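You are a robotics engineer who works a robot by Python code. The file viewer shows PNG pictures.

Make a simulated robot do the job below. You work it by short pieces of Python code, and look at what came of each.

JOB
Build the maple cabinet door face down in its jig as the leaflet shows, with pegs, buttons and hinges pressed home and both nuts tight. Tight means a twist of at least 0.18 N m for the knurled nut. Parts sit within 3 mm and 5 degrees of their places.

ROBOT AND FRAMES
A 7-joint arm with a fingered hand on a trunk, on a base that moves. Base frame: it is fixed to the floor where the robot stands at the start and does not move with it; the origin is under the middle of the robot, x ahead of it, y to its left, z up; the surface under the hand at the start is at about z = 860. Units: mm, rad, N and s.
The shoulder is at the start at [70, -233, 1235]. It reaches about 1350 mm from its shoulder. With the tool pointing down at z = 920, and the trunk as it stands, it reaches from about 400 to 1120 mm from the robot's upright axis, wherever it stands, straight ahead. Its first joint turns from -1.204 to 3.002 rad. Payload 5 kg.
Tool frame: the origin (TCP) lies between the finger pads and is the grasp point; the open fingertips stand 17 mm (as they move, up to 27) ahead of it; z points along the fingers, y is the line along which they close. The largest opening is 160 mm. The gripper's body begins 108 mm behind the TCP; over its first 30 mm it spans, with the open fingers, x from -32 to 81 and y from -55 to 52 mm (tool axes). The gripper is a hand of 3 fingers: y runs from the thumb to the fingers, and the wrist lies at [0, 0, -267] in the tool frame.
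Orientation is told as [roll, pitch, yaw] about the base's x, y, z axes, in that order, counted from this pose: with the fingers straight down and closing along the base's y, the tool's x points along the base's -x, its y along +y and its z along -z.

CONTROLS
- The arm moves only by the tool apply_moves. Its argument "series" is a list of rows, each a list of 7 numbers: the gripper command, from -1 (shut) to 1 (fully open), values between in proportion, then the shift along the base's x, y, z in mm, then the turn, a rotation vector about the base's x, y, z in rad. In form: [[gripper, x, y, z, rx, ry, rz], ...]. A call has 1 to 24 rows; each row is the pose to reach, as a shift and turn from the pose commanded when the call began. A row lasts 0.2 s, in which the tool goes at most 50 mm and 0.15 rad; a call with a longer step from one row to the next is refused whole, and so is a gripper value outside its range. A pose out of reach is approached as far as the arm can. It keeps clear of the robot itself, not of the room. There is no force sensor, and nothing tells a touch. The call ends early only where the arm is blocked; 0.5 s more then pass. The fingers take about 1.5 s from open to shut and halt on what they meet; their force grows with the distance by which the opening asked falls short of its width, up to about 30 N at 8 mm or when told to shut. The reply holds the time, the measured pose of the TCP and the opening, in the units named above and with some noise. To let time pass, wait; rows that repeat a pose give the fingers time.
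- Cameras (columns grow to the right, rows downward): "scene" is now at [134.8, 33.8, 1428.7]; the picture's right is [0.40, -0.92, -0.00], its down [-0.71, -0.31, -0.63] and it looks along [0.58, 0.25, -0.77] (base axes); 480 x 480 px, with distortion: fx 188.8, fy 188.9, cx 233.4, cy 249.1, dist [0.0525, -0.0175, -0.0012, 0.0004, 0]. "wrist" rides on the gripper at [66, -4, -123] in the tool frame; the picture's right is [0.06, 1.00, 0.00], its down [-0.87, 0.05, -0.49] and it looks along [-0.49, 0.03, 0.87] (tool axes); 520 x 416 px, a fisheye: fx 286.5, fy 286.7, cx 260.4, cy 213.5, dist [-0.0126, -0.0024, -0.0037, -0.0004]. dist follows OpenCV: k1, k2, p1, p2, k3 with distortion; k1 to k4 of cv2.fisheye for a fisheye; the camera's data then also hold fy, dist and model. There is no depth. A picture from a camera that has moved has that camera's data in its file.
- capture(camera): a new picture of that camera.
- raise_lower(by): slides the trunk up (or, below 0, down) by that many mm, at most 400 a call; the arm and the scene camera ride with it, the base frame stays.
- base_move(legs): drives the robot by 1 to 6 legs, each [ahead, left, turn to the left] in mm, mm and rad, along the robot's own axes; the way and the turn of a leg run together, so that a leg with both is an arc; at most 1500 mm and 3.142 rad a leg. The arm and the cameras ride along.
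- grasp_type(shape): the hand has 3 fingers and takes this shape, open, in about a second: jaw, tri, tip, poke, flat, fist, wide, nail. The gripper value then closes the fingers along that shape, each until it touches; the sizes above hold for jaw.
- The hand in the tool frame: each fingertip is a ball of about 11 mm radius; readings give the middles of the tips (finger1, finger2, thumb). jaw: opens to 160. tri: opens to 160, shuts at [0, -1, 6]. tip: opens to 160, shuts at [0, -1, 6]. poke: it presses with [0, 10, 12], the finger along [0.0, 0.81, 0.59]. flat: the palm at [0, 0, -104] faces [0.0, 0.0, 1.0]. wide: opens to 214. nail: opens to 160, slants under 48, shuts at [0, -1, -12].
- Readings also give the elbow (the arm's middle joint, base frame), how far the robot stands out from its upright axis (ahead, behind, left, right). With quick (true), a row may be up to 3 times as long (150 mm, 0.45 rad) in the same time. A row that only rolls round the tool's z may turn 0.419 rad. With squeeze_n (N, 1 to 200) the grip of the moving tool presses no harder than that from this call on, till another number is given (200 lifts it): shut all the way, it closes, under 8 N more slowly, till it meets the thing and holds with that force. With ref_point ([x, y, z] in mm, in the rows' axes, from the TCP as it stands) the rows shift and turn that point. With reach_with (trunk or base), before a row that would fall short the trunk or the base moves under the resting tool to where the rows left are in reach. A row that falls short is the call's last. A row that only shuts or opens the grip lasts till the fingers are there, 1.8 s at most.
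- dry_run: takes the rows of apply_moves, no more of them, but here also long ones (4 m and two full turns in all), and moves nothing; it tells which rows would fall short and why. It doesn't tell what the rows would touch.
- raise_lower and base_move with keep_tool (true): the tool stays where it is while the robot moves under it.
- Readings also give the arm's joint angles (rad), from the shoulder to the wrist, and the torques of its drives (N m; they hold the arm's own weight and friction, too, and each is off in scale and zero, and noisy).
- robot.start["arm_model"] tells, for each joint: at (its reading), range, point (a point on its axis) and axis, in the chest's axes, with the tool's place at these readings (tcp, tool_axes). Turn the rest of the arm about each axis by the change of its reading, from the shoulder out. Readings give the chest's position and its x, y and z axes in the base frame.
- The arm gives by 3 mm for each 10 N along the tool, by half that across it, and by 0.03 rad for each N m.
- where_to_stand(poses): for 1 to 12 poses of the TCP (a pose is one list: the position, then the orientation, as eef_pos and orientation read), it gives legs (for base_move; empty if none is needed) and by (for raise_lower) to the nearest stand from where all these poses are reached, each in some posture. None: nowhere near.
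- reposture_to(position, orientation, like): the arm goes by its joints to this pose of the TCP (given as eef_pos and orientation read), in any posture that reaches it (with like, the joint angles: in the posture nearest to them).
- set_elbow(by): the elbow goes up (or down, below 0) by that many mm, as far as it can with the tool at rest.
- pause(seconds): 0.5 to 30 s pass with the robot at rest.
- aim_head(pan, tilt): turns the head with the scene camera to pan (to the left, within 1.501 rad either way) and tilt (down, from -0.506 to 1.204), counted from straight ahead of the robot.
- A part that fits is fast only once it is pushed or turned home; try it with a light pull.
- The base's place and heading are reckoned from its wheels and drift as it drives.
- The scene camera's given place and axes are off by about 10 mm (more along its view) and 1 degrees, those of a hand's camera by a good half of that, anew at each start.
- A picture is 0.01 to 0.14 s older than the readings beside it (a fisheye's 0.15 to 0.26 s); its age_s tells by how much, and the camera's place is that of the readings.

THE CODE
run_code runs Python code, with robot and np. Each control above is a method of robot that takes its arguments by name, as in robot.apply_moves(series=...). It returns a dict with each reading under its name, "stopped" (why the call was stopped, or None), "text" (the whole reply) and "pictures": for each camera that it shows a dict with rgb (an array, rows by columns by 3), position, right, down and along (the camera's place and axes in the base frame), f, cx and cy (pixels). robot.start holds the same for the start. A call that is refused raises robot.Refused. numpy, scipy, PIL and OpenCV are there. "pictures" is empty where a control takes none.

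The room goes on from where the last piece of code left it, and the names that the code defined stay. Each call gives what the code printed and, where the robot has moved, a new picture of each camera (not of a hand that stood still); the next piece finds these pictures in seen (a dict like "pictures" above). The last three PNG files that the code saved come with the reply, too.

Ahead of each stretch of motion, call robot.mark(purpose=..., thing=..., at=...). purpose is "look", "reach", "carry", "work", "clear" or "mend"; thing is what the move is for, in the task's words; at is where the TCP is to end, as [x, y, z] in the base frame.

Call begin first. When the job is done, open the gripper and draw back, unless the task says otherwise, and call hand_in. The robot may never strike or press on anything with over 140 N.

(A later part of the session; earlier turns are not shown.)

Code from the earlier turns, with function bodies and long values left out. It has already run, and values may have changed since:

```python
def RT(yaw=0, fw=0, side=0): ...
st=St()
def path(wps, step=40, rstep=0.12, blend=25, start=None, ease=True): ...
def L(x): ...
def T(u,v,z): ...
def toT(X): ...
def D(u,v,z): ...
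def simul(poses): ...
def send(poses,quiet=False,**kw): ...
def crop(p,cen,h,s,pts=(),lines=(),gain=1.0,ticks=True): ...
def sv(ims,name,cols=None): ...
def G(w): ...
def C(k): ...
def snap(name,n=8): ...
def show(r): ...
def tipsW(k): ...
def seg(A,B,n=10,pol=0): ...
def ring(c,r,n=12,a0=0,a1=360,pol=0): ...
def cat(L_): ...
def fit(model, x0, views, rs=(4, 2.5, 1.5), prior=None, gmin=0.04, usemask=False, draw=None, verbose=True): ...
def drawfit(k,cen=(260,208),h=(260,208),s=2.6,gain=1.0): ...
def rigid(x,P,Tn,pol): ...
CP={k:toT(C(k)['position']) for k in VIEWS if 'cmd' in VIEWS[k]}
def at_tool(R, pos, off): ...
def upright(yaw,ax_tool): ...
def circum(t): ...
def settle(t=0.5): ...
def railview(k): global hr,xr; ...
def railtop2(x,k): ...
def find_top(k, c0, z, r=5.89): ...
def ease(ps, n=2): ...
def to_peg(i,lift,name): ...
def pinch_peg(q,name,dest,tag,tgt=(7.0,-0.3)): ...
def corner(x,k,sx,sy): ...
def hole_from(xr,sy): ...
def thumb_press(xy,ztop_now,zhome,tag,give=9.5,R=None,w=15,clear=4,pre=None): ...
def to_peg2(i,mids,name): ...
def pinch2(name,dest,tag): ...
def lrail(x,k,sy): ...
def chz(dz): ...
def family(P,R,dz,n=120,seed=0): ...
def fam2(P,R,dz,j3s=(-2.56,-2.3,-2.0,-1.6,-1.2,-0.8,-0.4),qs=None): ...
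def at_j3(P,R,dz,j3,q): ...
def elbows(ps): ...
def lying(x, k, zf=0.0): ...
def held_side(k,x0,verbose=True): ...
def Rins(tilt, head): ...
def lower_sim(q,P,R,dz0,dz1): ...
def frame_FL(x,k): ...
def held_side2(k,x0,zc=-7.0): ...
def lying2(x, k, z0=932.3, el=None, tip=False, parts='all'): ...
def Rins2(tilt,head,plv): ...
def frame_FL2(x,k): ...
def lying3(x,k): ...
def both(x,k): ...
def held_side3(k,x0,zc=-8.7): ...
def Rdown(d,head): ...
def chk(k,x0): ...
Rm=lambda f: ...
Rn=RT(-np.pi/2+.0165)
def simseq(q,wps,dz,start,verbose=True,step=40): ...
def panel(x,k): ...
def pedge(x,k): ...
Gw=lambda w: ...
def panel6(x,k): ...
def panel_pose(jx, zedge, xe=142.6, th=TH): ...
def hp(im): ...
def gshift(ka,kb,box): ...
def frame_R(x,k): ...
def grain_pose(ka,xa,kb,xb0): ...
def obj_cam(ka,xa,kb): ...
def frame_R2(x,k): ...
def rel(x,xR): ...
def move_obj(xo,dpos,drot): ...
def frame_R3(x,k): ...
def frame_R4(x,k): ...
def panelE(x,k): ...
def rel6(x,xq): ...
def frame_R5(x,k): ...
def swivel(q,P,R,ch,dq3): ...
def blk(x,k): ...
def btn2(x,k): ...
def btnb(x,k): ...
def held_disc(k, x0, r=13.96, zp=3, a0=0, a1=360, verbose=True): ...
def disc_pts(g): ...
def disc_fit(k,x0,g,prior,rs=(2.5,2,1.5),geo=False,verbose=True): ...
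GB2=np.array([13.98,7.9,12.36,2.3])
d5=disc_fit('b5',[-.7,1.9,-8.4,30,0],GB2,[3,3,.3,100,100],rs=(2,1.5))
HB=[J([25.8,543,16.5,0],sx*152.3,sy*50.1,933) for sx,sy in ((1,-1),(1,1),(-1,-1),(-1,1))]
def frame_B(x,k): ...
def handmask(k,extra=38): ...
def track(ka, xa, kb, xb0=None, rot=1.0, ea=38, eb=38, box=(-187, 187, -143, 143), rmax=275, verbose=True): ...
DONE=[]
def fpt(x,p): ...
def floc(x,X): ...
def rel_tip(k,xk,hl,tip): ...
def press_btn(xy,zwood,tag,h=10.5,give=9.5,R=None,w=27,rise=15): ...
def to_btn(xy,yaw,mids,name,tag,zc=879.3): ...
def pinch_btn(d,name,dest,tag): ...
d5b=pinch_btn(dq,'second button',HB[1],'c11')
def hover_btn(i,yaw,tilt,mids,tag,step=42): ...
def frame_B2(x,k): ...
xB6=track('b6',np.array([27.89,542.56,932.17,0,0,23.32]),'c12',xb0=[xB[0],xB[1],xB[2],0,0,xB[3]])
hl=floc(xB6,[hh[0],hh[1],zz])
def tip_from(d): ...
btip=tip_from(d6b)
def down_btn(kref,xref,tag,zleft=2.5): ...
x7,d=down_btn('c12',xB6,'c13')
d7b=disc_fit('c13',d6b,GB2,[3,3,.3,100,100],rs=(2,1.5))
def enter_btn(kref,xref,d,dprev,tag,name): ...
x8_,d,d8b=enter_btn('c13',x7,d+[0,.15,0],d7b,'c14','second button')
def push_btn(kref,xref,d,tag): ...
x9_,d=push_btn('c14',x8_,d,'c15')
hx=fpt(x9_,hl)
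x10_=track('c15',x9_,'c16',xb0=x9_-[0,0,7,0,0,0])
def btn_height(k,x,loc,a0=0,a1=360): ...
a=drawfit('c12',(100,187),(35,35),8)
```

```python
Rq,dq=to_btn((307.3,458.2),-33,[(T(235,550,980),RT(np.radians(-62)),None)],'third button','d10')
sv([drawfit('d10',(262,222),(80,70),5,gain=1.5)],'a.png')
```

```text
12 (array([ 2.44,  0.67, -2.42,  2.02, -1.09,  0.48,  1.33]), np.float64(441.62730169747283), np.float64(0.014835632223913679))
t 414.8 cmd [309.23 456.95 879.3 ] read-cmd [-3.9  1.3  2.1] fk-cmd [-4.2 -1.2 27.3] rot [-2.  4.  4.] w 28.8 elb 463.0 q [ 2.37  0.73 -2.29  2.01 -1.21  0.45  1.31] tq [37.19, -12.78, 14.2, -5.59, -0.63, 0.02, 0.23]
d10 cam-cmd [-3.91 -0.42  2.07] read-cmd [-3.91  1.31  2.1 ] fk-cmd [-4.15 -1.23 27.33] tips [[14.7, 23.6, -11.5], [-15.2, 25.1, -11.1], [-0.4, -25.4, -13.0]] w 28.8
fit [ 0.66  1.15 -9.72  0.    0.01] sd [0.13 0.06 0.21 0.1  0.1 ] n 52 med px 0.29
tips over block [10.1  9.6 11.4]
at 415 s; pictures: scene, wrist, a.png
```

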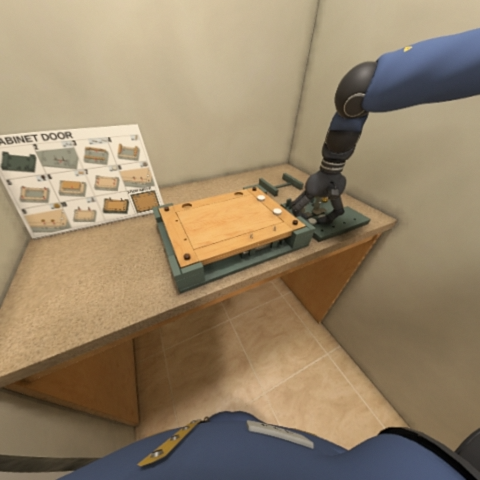

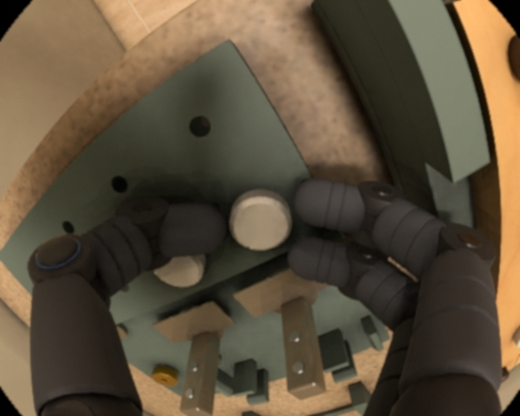

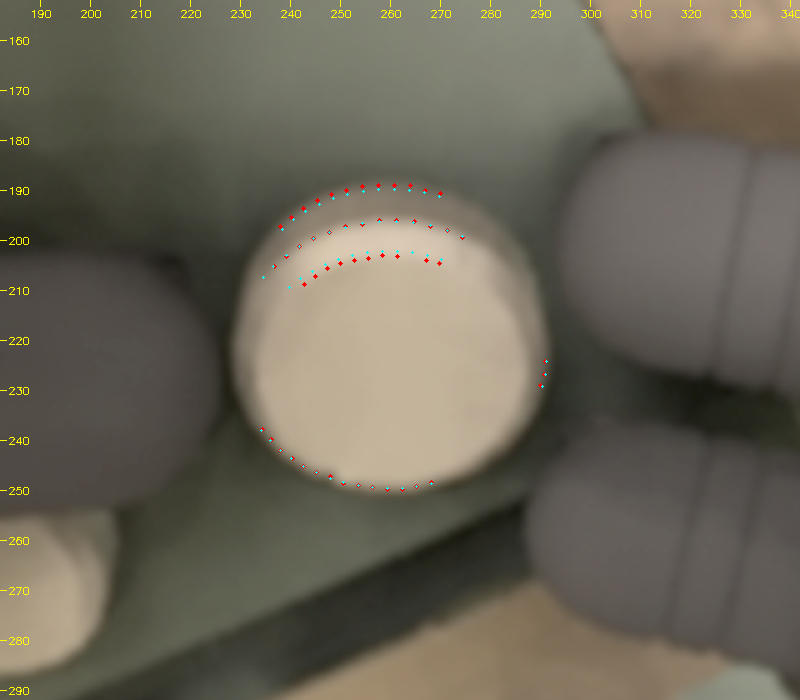

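```python
st.p=st.p+0  # unchanged
d5c=pinch_btn(dq,'third button',HB[3],'d11'); print(tip_from(d5c),tip_from(d5b),tip_from(d5))
sv([drawfit('d11',(262,222),(38,38),10,gain=1.5),crop(C('c11'),(262,222),(38,38),10,gain=1.5)],'a.png')
```

```text
t 417.9 cmd [309.59 455.56 919.3 ] read-cmd [-1.6  1.5  0.3] fk-cmd [-4.2 -1.8 26.4] rot [-5.  1.  3.] w 18.1 elb 450.0 q [ 2.42  0.72 -2.28  1.99 -1.24  0.51  1.28] tq [39.21, -14.42, 17.03, -6.85, -0.02, 0.15, 0.16]
d11 cam-cmd [-2.73 -0.55 -0.53] read-cmd [-1.61  1.53  0.3 ] fk-cmd [-4.2  -1.78 26.37] tips [[15.3, 19.3, -11.5], [-14.3, 21.1, -12.4], [-0.4, -21.1, -14.0]] w 18.1
fit [-0.32  2.16 -9.16 70.63  5.9 ] sd [ 0.16  0.08  0.29 12.93  6.11] n 45 med px 0.2
[-0.27  1.38  9.7 ] [-0.58  1.27  9.7 ] [-0.48  1.55  9.7 ]
at 418 s; pictures: scene, wrist, a.png
```

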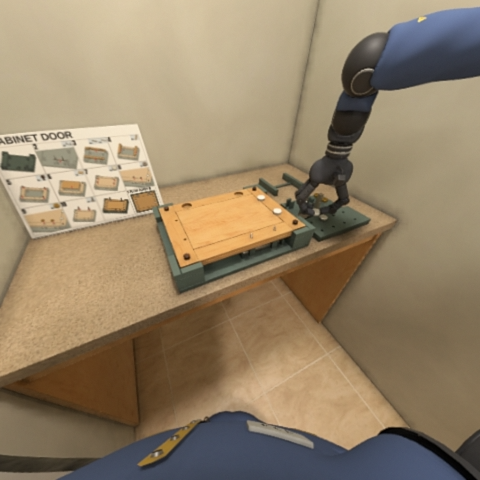

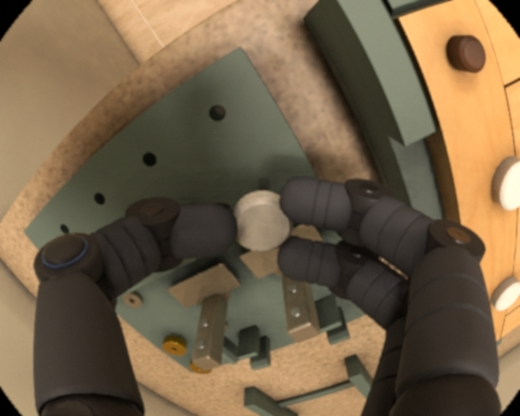

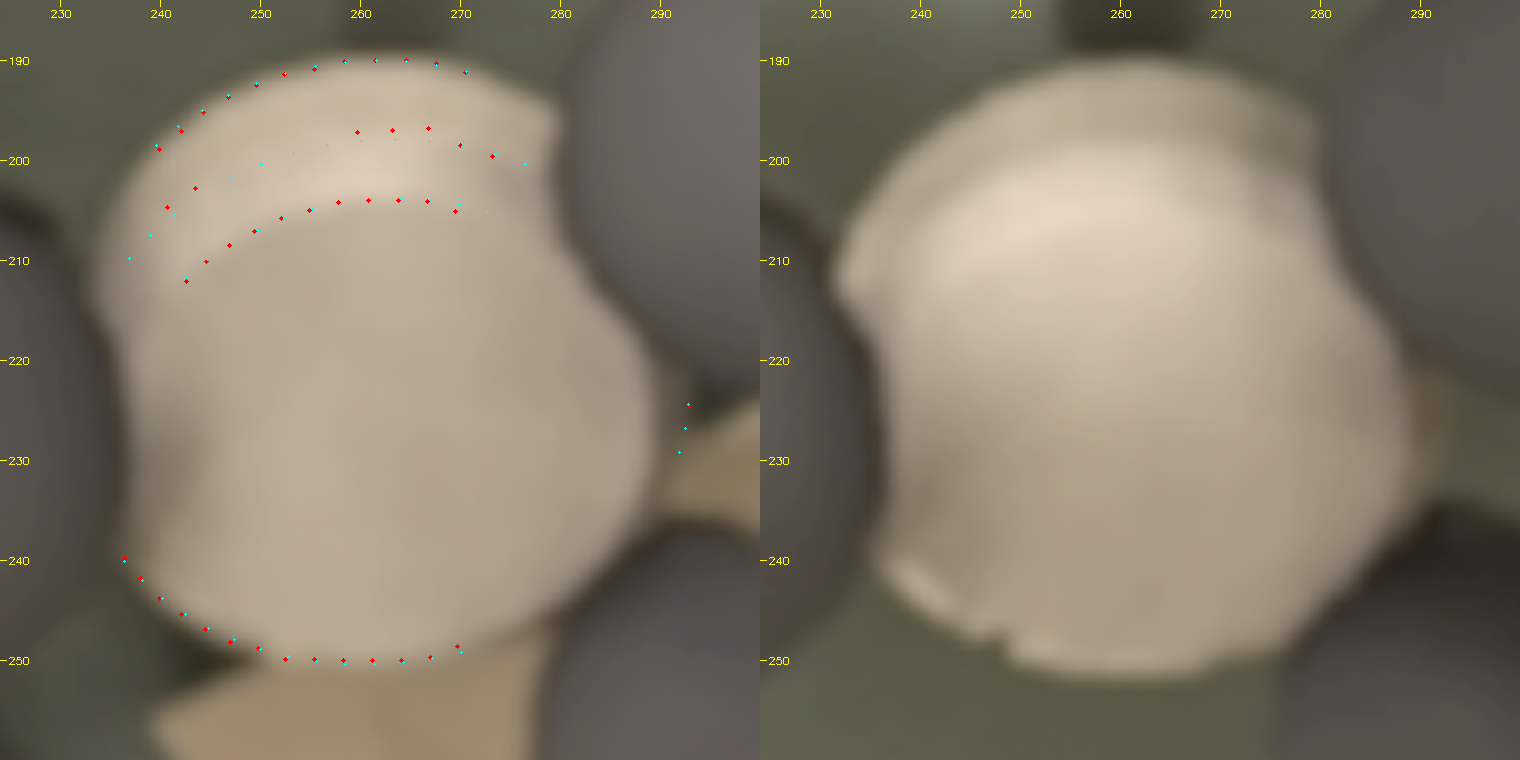

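```python
P0=st.p.copy(); btip=tip_from(d5c)
Rb=hover_btn(3,45,30,[(P0+[0,0,48],None),(T(230,480,985),RT(np.radians(-18))),(T(-85,578,980),RT(np.radians(43)))],'d12',step=46)
def frame_L(x,k,sy=1):
    S=[ring((-99.8,122.5,0),17.35,20),ring((-152.3,50.1,0),3.52,10),ring((-152.3,-50.1,0),3.52,10),seg((-120,-145.47,0),(0,-145.47,0),12),seg((-120,145.47,0),(0,145.47,0),12),seg((-189.5,-90,0),(-189.5,90,0),16)]
    return rigid([x[0],x[1],x[2],0,0,x[3]],*cat(S))
xB=fit(frame_L,[26,543,932.6,17],['d12'],rs=(5,4,3,2,1.5),prior=[5,5,3,4],usemask=True); a=drawfit('d12',s=2.2)
sv([a],'a.png')
```

```text
13 (array([ 2.37,  0.06, -1.99,  1.79, -1.02,  0.73,  0.55]), np.float64(451.01183143313773), np.float64(0.003235494987588459))
t 421.5 cmd [-123.93  591.58  969.65] read-cmd [-4.6 -0.9  0.7] fk-cmd [-3.5 -5.8 25.9] rot [-2.  2. -0.] w 17.2 elb 178.0 q [ 2.36  0.07 -1.98  1.79 -1.02  0.72  0.56] tq [42.05, 10.9, 14.29, -9.64, 0.08, 0.24, 0.25]
d12 cam-cmd [-4.76 -0.94  1.95] read-cmd [-4.64 -0.89  0.75] fk-cmd [-3.46 -5.79 25.9 ] tips [[14.7, 18.6, -10.9], [-14.3, 21.1, -12.4], [0.3, -21.4, -12.4]] w 17.2
fit [ 27.41 544.25 932.73  16.82] sd [0.07 0.1  0.1  0.63] n 50 med px 0.17
at 422 s; pictures: scene, wrist, a.png
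```

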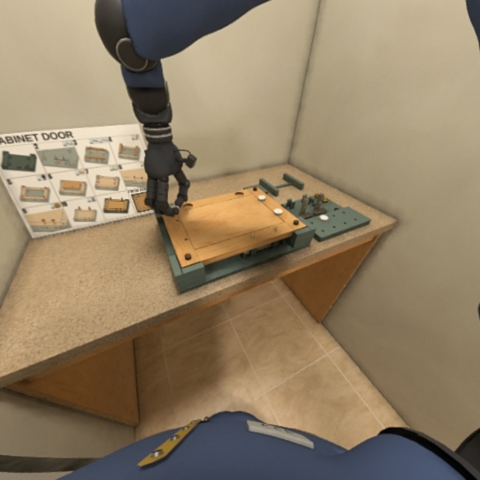

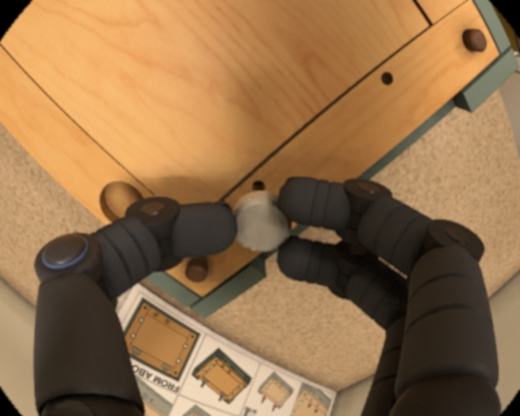

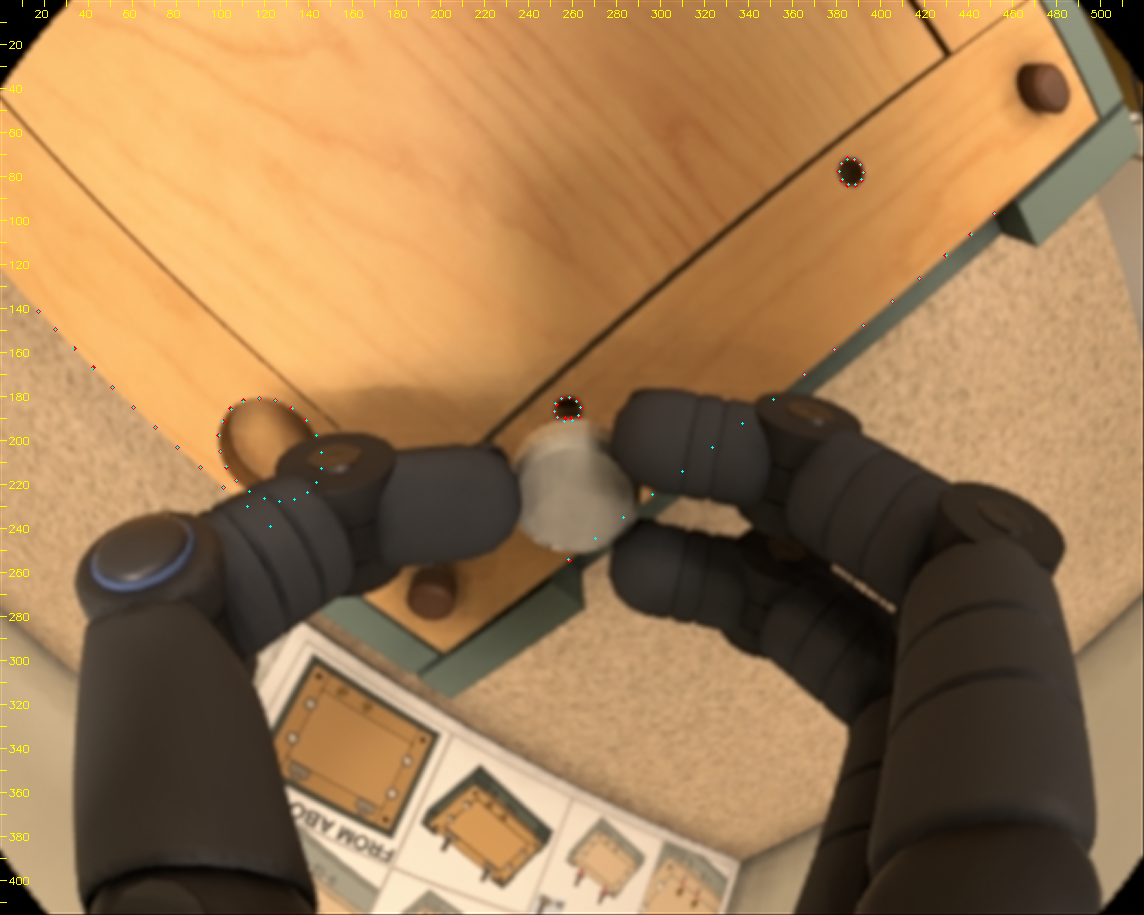

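```python
def local_hole(k,x6,loc):
    h0=fpt(x6,(loc[0],loc[1],0)); a=np.degrees(np.arctan2(CP[k][1]-h0[1],CP[k][0]-h0[0]))
    hh=fit(lambda x,k: ring((x[0],x[1],h0[2]),x[2],12,a-95,a+95),[h0[0],h0[1],3.52],[k],rs=(2,1.5),prior=[3,3,.05]); hl=floc(x6,[hh[0],hh[1],h0[2]]); print('hole local',hl.round(2)); return hl
xB6=np.array([xB[0],xB[1],xB[2],0,0,xB[3]]); hl=local_hole('d12',xB6,(-152.3,50.1))
d6c=disc_fit('d12',d5c,GB2,[3,3,.3,100,100],rs=(2,1.5)); print(tip_from(d6c)); a=drawfit('d12',(262,215),(38,42),8,gain=1.5)
btip=(tip_from(d6c)+tip_from(d5c))/2
x7,d=down_btn('d12',xB6,'d13',zleft=3.5)
d7c=disc_fit('d13',d6c,GB2,[3,3,.3,100,100],rs=(2,1.5)); print(tip_from(d7c))
sv([a,drawfit('d13',(262,215),(38,42),8,gain=1.5)],'a.png')
```

```text
fit [-125.84  591.58    3.52] sd [0.09 0.09 0.05] n 12 med px 0.05
hole local [-152.44   49.89    0.  ]
fit [ -0.48   1.64  -8.86   5.53 -20.55] sd [ 0.19  0.07  0.36 14.07  7.4 ] n 48 med px 0.3
[-0.47  2.1   9.7 ]
tip-hole [ 0.18 -1.2  27.29]
t 423.0 cmd [-124.11  592.77  945.86] read-cmd [-2.4  0.2  0.1] fk-cmd [-1.9 -4.4 25.5] rot [-2.  2. -0.] w 17.2 elb 180.0 q [ 2.34  0.07 -2.    1.81 -1.    0.69  0.57] tq [43.54, 10.66, 14.39, -9.27, -0.01, 0.26, 0.14]
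d13 cam-cmd [-4.07 -0.81 -0.24] read-cmd [-2.4   0.15  0.14] fk-cmd [-1.87 -4.36 25.51] tips [[14.7, 18.6, -10.9], [-14.3, 21.1, -12.4], [0.3, -21.4, -12.4]] w 17.2
track [ 25.4  543.2  933.55   0.62   1.28  17.63] n 36330 med 0.41 rms 7.4
tip-hole [2.04 1.17 2.46]
fit [ -0.6    1.79  -8.6   -6.96 -15.52] sd [ 0.15  0.07  0.28 14.84  6.5 ] n 50 med px 0.23
[-0.39  2.49  9.7 ]
at 423 s; pictures: scene, wrist, a.png
```

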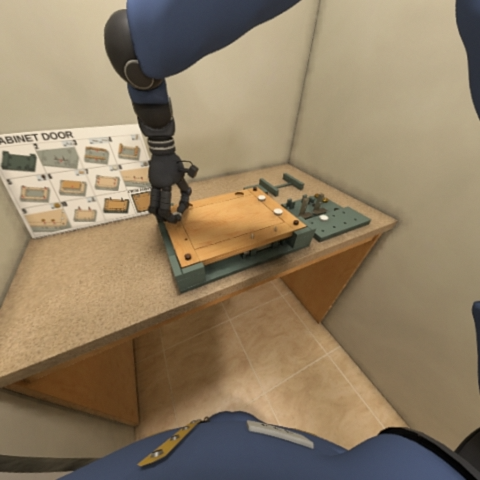

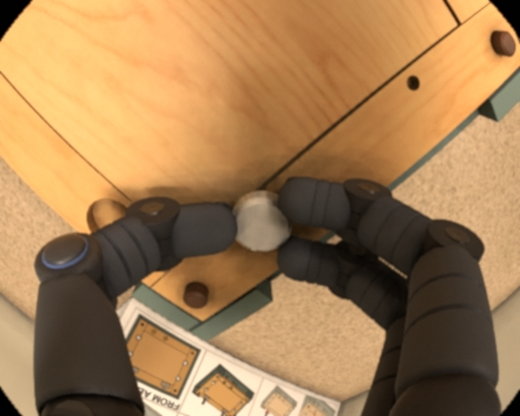

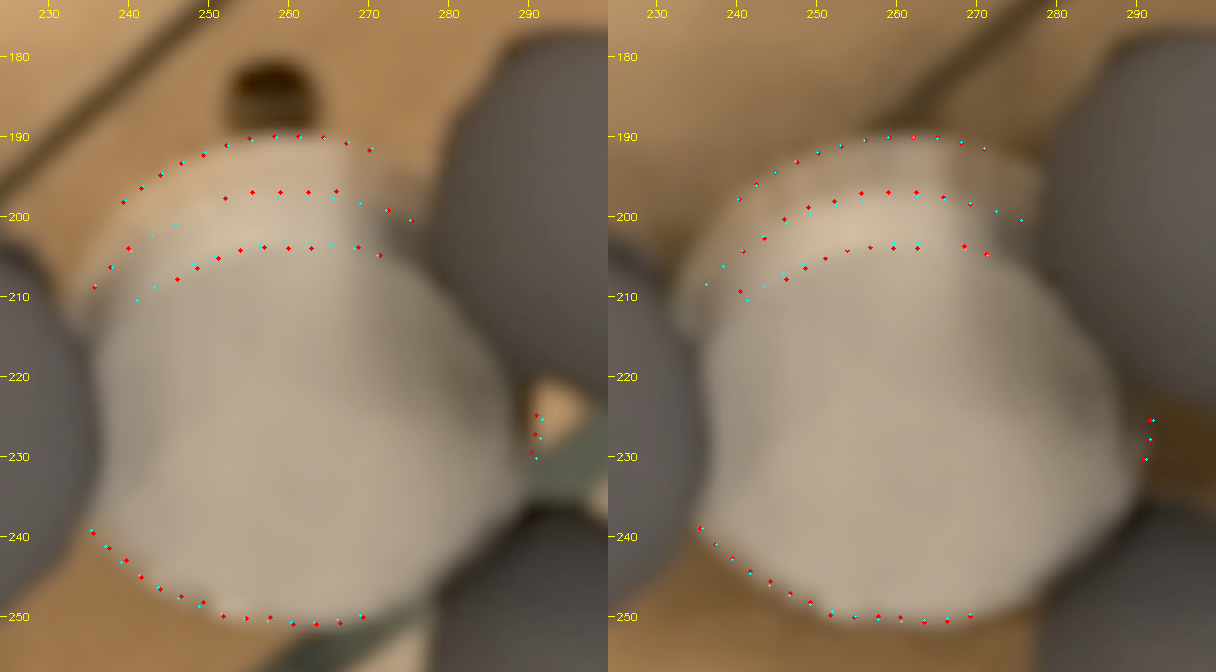

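```python
btip=np.array([-.4,1.4,9.7]); d=rel_tip('d13',x7,hl,btip)
P0=st.p.copy(); send([(P0+D(-d[0],-d[1],-.8),st.R,st.g)],quiet=True); show(settle()); p=snap('d14',12); CP['d14']=toT(C('d14')['position'])
x7b=track('d12',xB6,'d14',xb0=x7); d=rel_tip('d14',x7b,hl,btip)
```

```text
tip-hole [2.26 1.44 2.44]
t 424.1 cmd [-126.38  591.33  945.06] read-cmd [-2.1  0.8  0.3] fk-cmd [-2.  -4.  25.5] rot [-2.  2. -0.] w 17.2 elb 177.0 q [ 2.34  0.06 -2.    1.81 -1.    0.68  0.57] tq [42.6, 10.96, 14.46, -9.42, 0.01, 0.27, 0.18]
d14 cam-cmd [-3.58 -0.62  0.27] read-cmd [-2.11  0.81  0.34] fk-cmd [-2.   -3.97 25.55] tips [[14.7, 18.6, -10.9], [-14.3, 21.1, -12.4], [0.3, -21.4, -12.4]] w 17.2
track [ 25.53 543.37 933.7   -0.21   0.4   18.11] n 35873 med 0.41 rms 7.17
tip-hole [-0.1  -0.1   1.66]
at 424 s; pictures: scene, wrist
```

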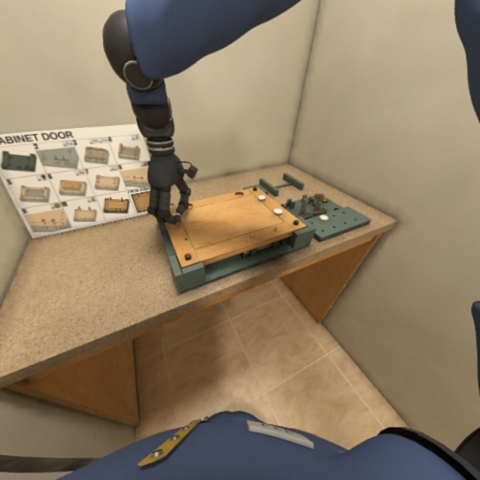

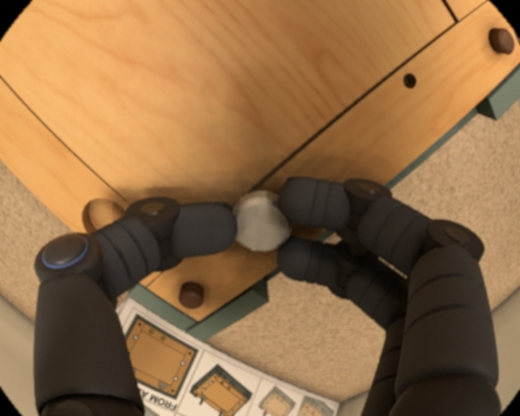

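```python
x8_,d,d8c=enter_btn('d14',x7b,d,d7c,'d15','third button')
sv([crop(C(k),(262,222),(38,38),8,gain=1.5) for k in ('d14','d15')],'a.png')
```

```text
t 425.7 cmd [-126.28  591.43  939.2 ] read-cmd [-3.5 -0.4 -1.3] fk-cmd [-2.2 -3.7 26. ] rot [-2.  2. -0.] w 17.6 elb 176.0 q [ 2.33  0.06 -2.    1.81 -1.    0.68  0.58] tq [42.63, 9.59, 15.26, -9.99, 0.48, -0.18, 0.21]
d15 cam-cmd [-4.06 -0.6  -0.4 ] read-cmd [-3.46 -0.44 -1.3 ] fk-cmd [-2.24 -3.71 25.96] tips [[14.7, 18.6, -10.9], [-15.3, 20.6, -13.0], [0.3, -21.4, -12.4]] w 17.6
track [ 25.82 543.11 933.52   0.81   0.01  18.62] n 34743 med 0.33 rms 7.38
tip-hole [-0.26  0.34 -4.01]
fit [-0.78  1.83 -8.68 32.23 42.7 ] sd [ 0.13  0.07  0.23 12.32  5.5 ] n 52 med px 0.22
at 426 s; pictures: scene, wrist, a.png
```

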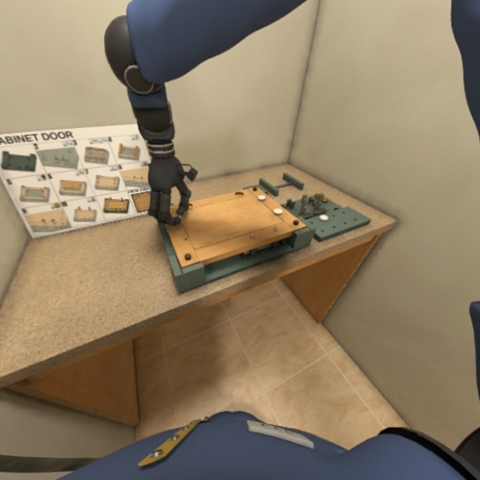

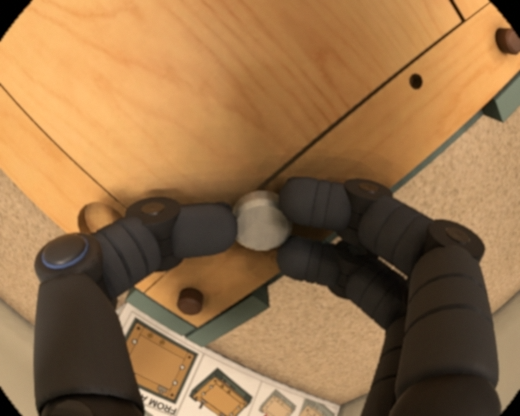

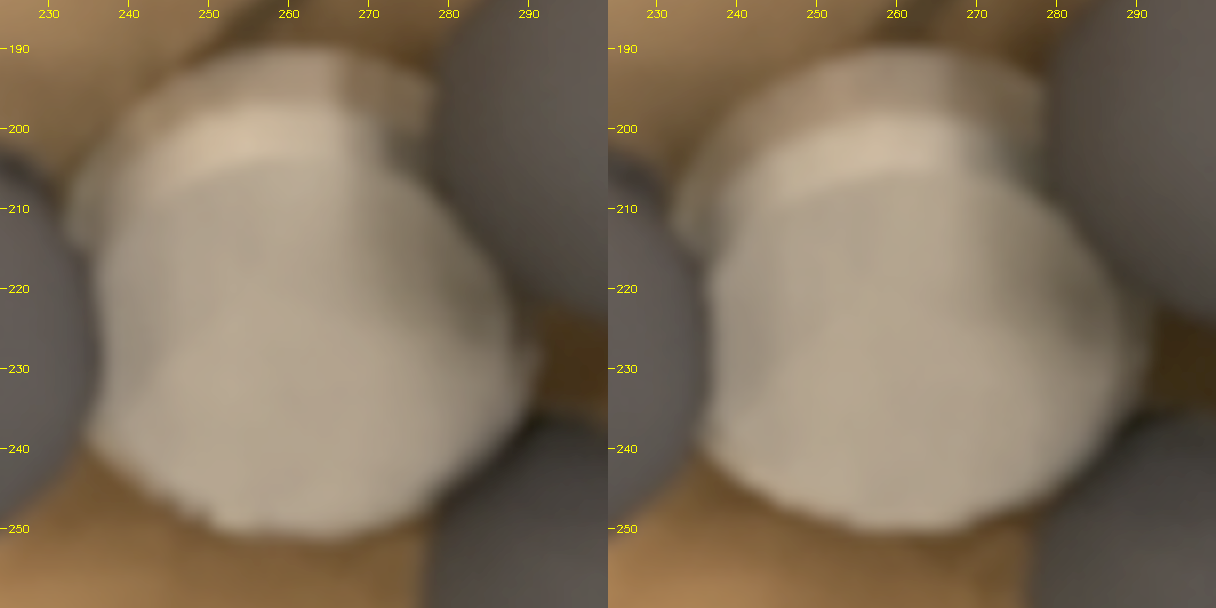

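```python
x9_,d=push_btn('d15',x8_,d,'d16')
d9c=disc_fit('d16',d8c,GB2,[3,3,.3,100,100],rs=(3,2,1.5))
sv([crop(C(k),(262,222),(38,38),8,gain=1.5) for k in ('d15','d16')],'a.png')
```

```text
t 427.1 cmd [-126.1   591.2   932.81] read-cmd [-2.3 -0.3  1.8] fk-cmd [-3.5 -4.  26.9] rot [-2.  2. -2.] w 17.5 elb 177.0 q [ 2.33  0.06 -2.    1.81 -0.99  0.67  0.58] tq [41.67, 9.44, 14.27, -9.13, 0.53, -0.14, 0.17]
d16 cam-cmd [-2.84 -0.39  1.04] read-cmd [-2.29 -0.26  1.79] fk-cmd [-3.46 -3.99 26.9 ] tips [[14.7, 18.6, -10.9], [-15.3, 20.6, -13.0], [0.7, -20.0, -13.2]] w 17.5
track [ 25.5  543.16 932.52   0.23   0.44  16.7 ] n 32807 med 0.37 rms 7.49
tip-hole [ 0.13 -0.23 -9.44]
fit [-1.16  2.   -8.15 13.85  6.59] sd [ 0.21  0.07  0.37 14.01  7.92] n 54 med px 0.37
at 427 s; pictures: scene, wrist, a.png
```

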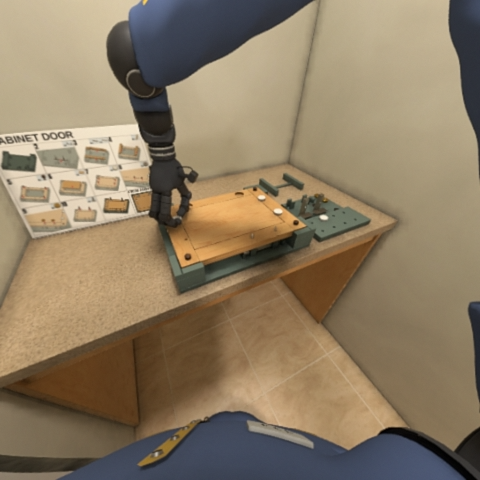

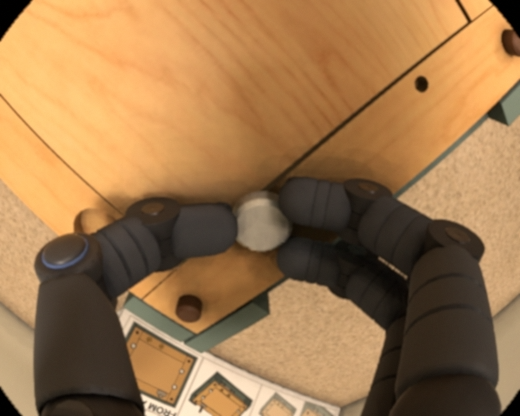

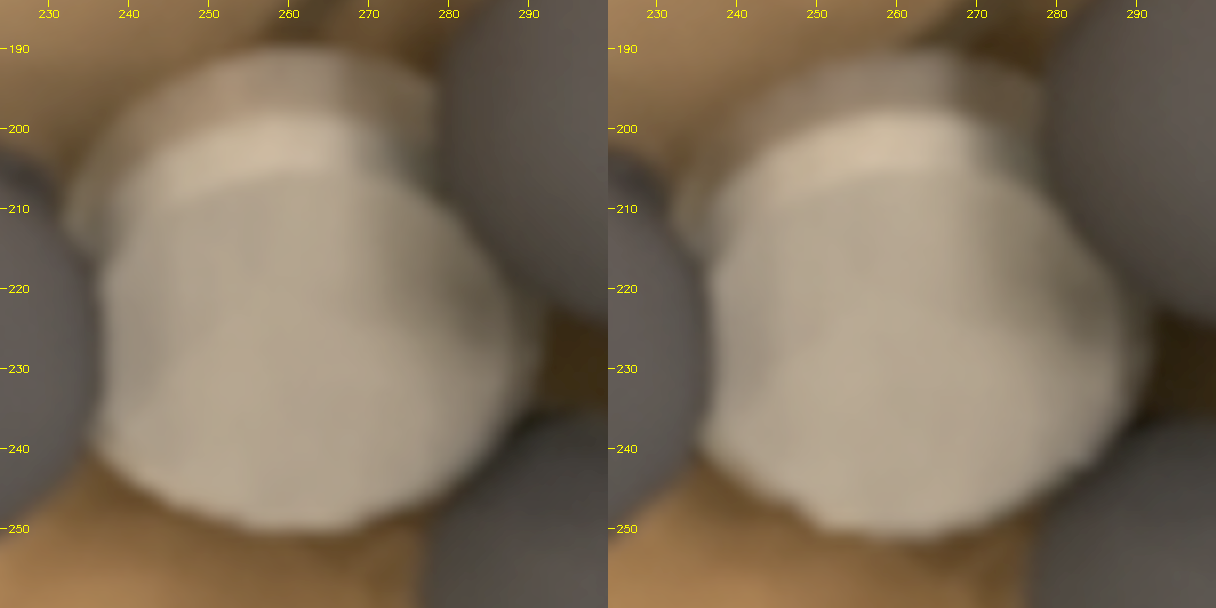

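```python
hx=fpt(x9_,hl); DONE.append((-152.3,50.1,22))
press_btn(hx[:2],932.8,'d17',R=RT(np.radians(45)),give=10.3)
x10_=track('d16',x9_,'d17',xb0=x9_-[0,0,7,0,0,0]); th=tipsW('d17')[2]-fpt(x10_,hl); print('thumb-hole',th)
a=crop(C('d17'),(215,215),(40,40),7,gain=1.5)
if 20.8<th[2]<22.8 and np.hypot(*th[:2])<3:
    Rq,dq=to_btn((357.0,457.8),20,[(T(-60,560,978),None,None),(T(290,470,982),RT(np.radians(22)),None)],'fourth button','e10')
    sv([a,drawfit('e10',(262,222),(80,70),4,gain=1.5)],'a.png')
else: sv([a],'a.png')
```

```text
t 429.6 cmd [-145.77  572.47  932.2 ] read-cmd [-2.2  2.1  7.8] fk-cmd [-1.9 -1.3 33.1] rot [ 10. -10.   2.] w 28.1 elb 169.0 q [ 2.35  0.04 -1.97  1.86 -1.    0.64  0.64] tq [30.0, 4.15, 9.55, -3.08, 1.05, 0.99, 0.17]
d17 cam-cmd [-2.81  0.96  7.88] read-cmd [-2.22  2.08  7.8 ] fk-cmd [-1.92 -1.3  33.13] tips [[15.7, 23.8, -12.1], [-15.3, 23.7, -11.8], [0.3, -23.3, -14.2]] w 28.1
track [ 24.53 541.35 925.96   1.68  -0.82  17.01] n 30246 med 0.59 rms 7.98
thumb-hole [-0.52 -0.01 20.79]
at 430 s; pictures: scene, wrist, a.png
```

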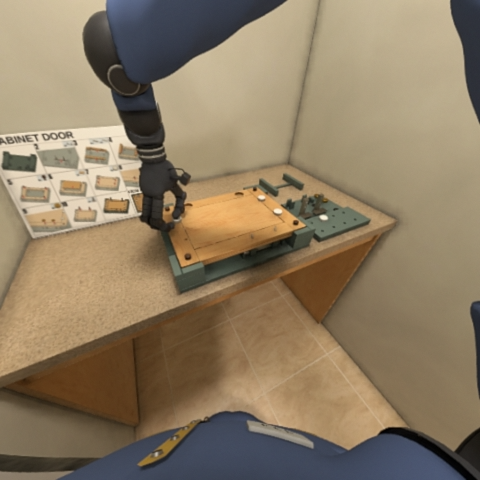

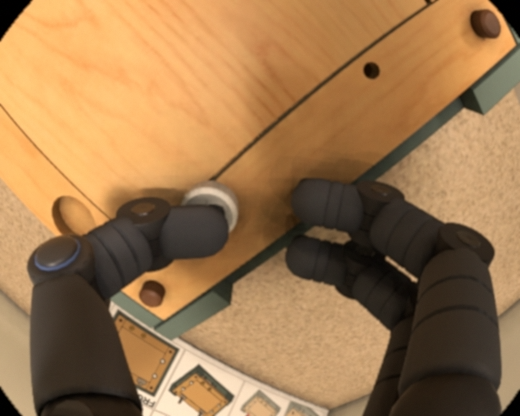

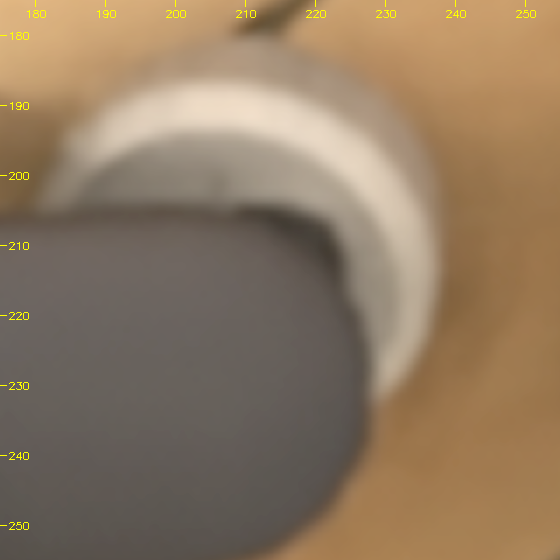

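```python
Rq,dq=to_btn((357.0,457.8),20,[(T(-60,555,978),None,None),(T(290,470,982),RT(np.radians(22)),None)],'fourth button','e10')
sv([drawfit('e10',(262,222),(80,70),4,gain=1.5)],'a.png')
```

```text
18 (array([ 2.43,  0.72, -2.44,  1.95, -1.14,  0.48,  0.28]), np.float64(455.24666621573266), np.float64(0.014139087724778421))
t 435.2 cmd [359.16 458.59 879.3 ] read-cmd [-1.6  2.2  1.3] fk-cmd [-3.8 -2.2 26.3] rot [-1.  2.  1.] w 27.4 elb 469.0 q [ 2.38  0.75 -2.35  1.94 -1.21  0.46  0.27] tq [38.43, -15.47, 16.04, -6.36, 0.0, 0.01, 0.19]
e10 cam-cmd [-1.67 -0.49 -0.25] read-cmd [-1.58  2.24  1.3 ] fk-cmd [-3.8  -2.17 26.31] tips [[14.6, 24.2, -12.0], [-15.2, 24.2, -12.0], [-0.5, -25.4, -13.2]] w 27.4
fit [-0.11  2.3  -9.57  0.    0.01] sd [0.13 0.06 0.2  0.1  0.1 ] n 52 med px 0.27
tips over block [10.7 10.7 11.8]
at 435 s; pictures: scene, wrist, a.png
```

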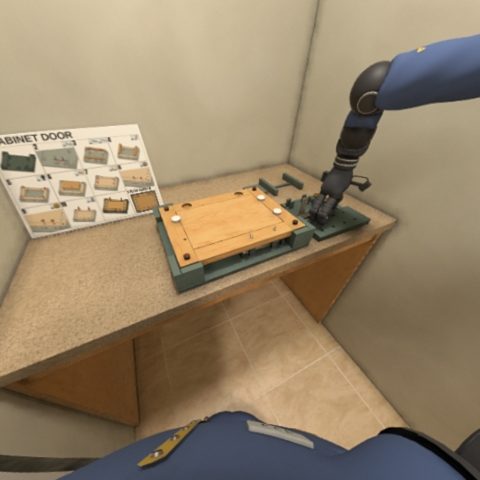

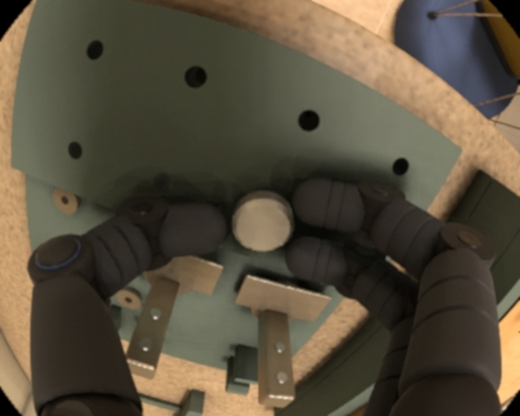

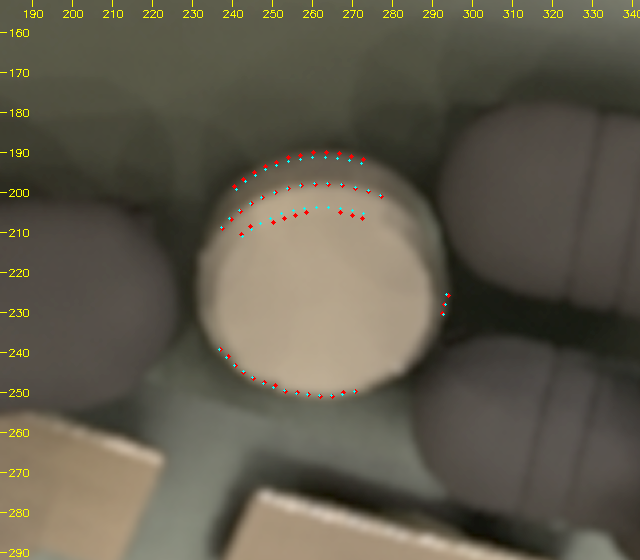

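```python
P1=st.p+st.R@np.array([.3,0,0]); R=st.R.copy()
send([(P1,R,G(15))]*3,squeeze_n=10,quiet=True)
robot.mark(purpose='carry',thing='fourth button',at=L(T(*HB[2])))
ax=np.array([0,-.03,1.]); Rb=upright(np.radians(70),-ax/np.linalg.norm(ax)); btip=np.array([-.4,1.2,9.7])
Ph=at_tool(Rb,HB[2]+[0,0,27],btip)
ps=[(P1+[0,0,z],R,G(15)) for z in (4,11,20,34)]
ps+=path([(P1+[0,0,88],R,None),(T(270,468,985),RT(np.radians(28)),None),(Ph+D(45,-2,10),Rb,None),(Ph,Rb,None)],start=ps[-1],step=46,rstep=.14,blend=22)
print(len(ps),simul(ps)); send(ps,quiet=True); show(settle()); p=snap('e12',12); CP['e12']=toT(C('e12')['position'])
def frame_L2(x,k):
    S=[ring((-99.8,122.5,0),17.35,20),ring((-152.3,-50.1,0),3.52,10),seg((-130,-145.47,0),(0,-145.47,0),14),seg((-120,145.47,0),(0,145.47,0),12),seg((-189.5,-90,0),(-189.5,90,0),16)]
    return rigid([x[0],x[1],x[2],0,0,x[3]],*cat(S))
xB=fit(frame_L2,[26.5,543.5,932.6,17],['e12'],rs=(5,4,3,2,1.5),prior=[5,5,3,4],usemask=True); a=drawfit('e12',s=2.0)
xB6=np.array([xB[0],xB[1],xB[2],0,0,xB[3]]); hl=local_hole('e12',xB6,(-152.3,-50.1))
d6d=disc_fit('e12',d6c,GB2,[3,3,.3,100,100],rs=(3,2,1.5)); print(tip_from(d6d),'yb',d6d[1]-d6d[3]*7.9e-3)
sv([a,drawfit('e12',(262,215),(38,42),9,gain=1.5)],'a.png')
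```

```text
17 (array([ 2.39,  0.16, -1.89,  2.02, -1.03,  0.68,  0.26]), np.float64(472.29211697071895), np.float64(0.04394978330339466))
t 440.7 cmd [-124.77  491.66  969.66] read-cmd [-1.2  0.8  0. ] fk-cmd [-1.3 -3.9 25.6] rot [-2. -0.  3.] w 16.9 elb 222.0 q [ 2.38  0.17 -1.88  2.02 -1.04  0.68  0.26] tq [38.0, 7.79, 14.36, -8.77, 0.12, 0.16, 0.2]
e12 cam-cmd [-2.04  0.54 -1.38] read-cmd [-1.21  0.8   0.04] fk-cmd [-1.35 -3.87 25.63] tips [[15.1, 18.9, -11.8], [-14.7, 19.1, -11.8], [-0.9, -21.5, -13.0]] w 16.9
fit [ 24.92 544.17 933.25  17.6 ] sd [0.09 0.12 0.09 0.84] n 42 med px 0.12
fit [-126.5   491.3     3.51] sd [0.1  0.09 0.05] n 12 med px 0.07
hole local [-152.32  -50.2     0.  ]
fit [-0.15  1.14 -9.66 42.27 49.07] sd [ 0.18  0.06  0.32 11.31  5.71] n 53 med px 0.2
[-0.04  0.91  9.7 ] yb 0.8070258996598094
at 441 s; pictures: scene, wrist
```

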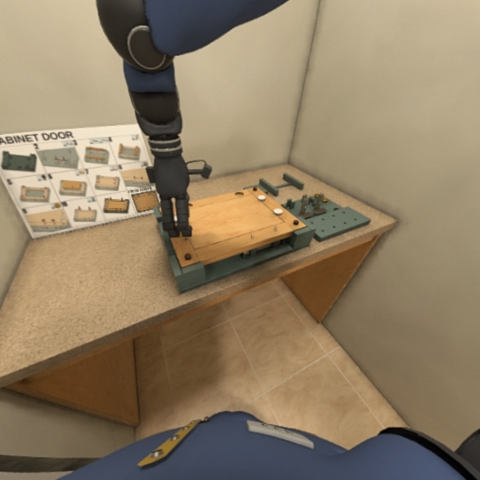

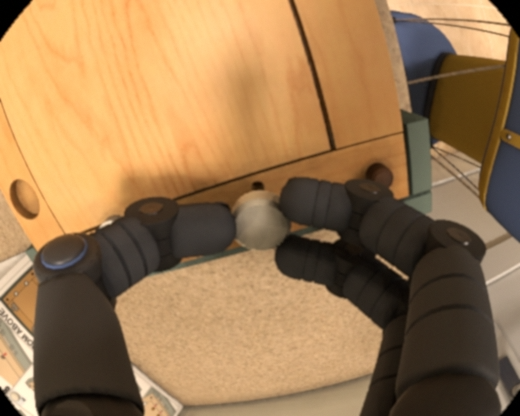

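```python
btip=np.array([0.0,0.65,9.7])
x7,d=down_btn('e12',xB6,'e13',zleft=3.5)
d7d=disc_fit('e13',d6d,GB2,[3,3,.3,100,100],rs=(2,1.5)); print(tip_from(d7d),'yb',d7d[1]-d7d[3]*7.9e-3)
sv([crop(C('e12'),(262,215),(38,42),8,gain=1.5),drawfit('e13',(262,215),(38,42),8,gain=1.5)],'e.png')
```

```text
tip-hole [ 1.4  -0.55 26.74]
t 442.0 cmd [-126.17  492.21  946.42] read-cmd [-1.4 -0.9  1.7] fk-cmd [-2.1 -4.3 25.5] rot [-2.  3.  2.] w 16.9 elb 222.0 q [ 2.35  0.16 -1.89  2.04 -1.03  0.64  0.28] tq [39.5, 7.97, 14.56, -8.65, -0.03, 0.27, 0.2]
e13 cam-cmd [-2.53 -0.63 -0.09] read-cmd [-1.38 -0.89  1.68] fk-cmd [-2.09 -4.34 25.46] tips [[15.1, 18.9, -11.8], [-14.7, 19.1, -11.8], [-0.9, -21.5, -13.0]] w 16.9
track [ 24.96 543.88 932.83  -0.86   0.11  16.65] n 36053 med 0.39 rms 8.95
tip-hole [-0.01  0.15  3.86]
fit [  0.18   1.23 -10.29  29.29  32.99] sd [ 0.18  0.07  0.33 11.75  6.03] n 51 med px 0.21
[-0.21  1.25  9.7 ] yb 1.0011204597903254
at 442 s; pictures: scene, wrist, e.png
```

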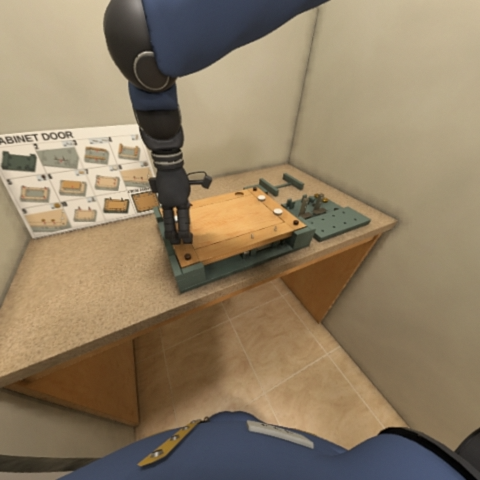

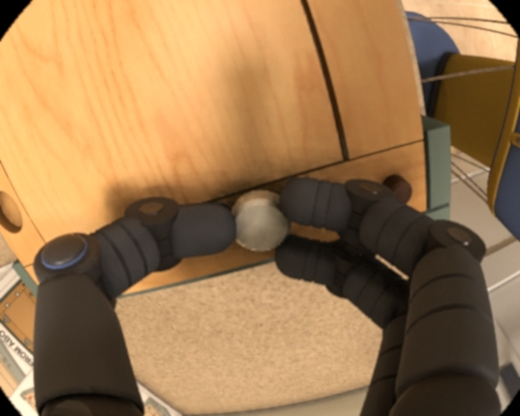

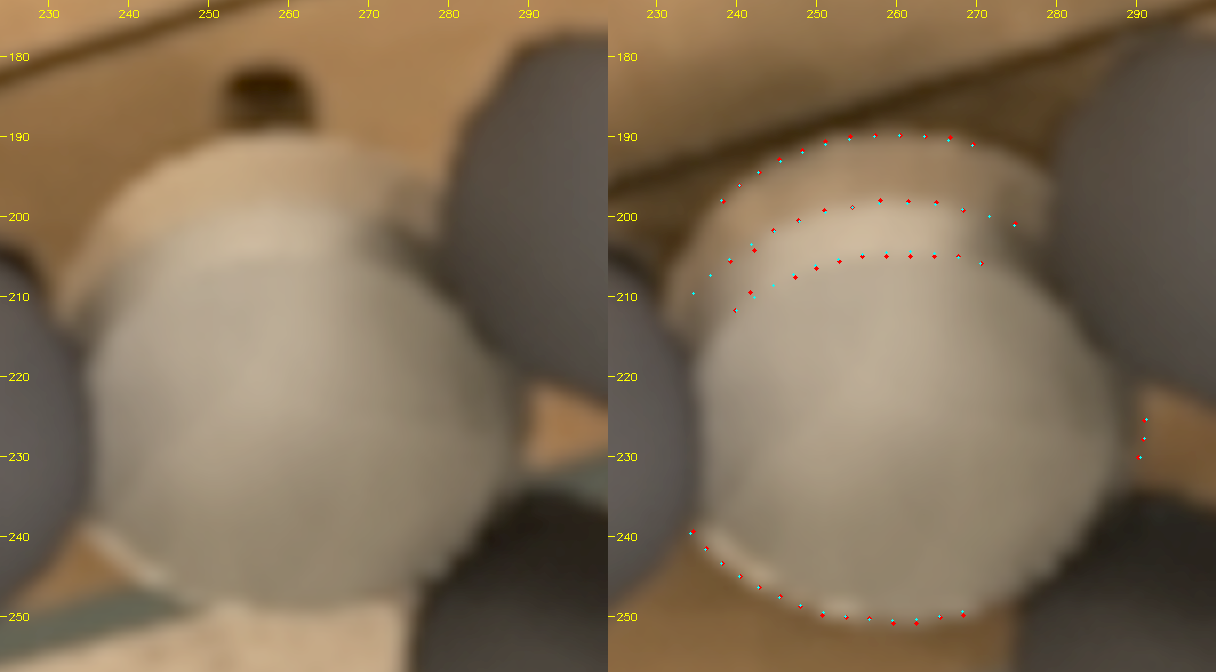

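```python
btip=np.array([-0.15,0.8,9.7]); d=rel_tip('e13',x7,hl,btip)
x8_,d,d8d=enter_btn('e13',x7,d,d7d,'e15','fourth button')
sv([crop(C(k),(262,222),(38,38),8,gain=1.5) for k in ('e13','e15')],'a.png')
```

```text
tip-hole [-0.2   0.06  3.86]
t 443.5 cmd [-125.97  492.16  938.36] read-cmd [-2.8  1.2  0.4] fk-cmd [-2.4 -3.1 25.9] rot [-5.  2.  2.] w 17.0 elb 221.0 q [ 2.35  0.15 -1.9   2.04 -1.01  0.62  0.28] tq [39.54, 7.53, 14.87, -8.29, 0.28, 0.21, 0.2]
e15 cam-cmd [-2.47  0.85  1.12] read-cmd [-2.77  1.18  0.44] fk-cmd [-2.44 -3.06 25.87] tips [[14.8, 17.7, -11.7], [-14.7, 19.1, -11.8], [-0.9, -21.5, -13.0]] w 17.0
track [ 25.1  543.13 932.64  -1.46   0.66  15.04] n 34264 med 0.36 rms 9.17
tip-hole [-0.06  0.5  -4.12]
fit [  0.19   1.23 -10.31  17.92  36.24] sd [ 0.13  0.06  0.23 10.39  5.59] n 52 med px 0.22
at 443 s; pictures: scene, wrist, a.png
```

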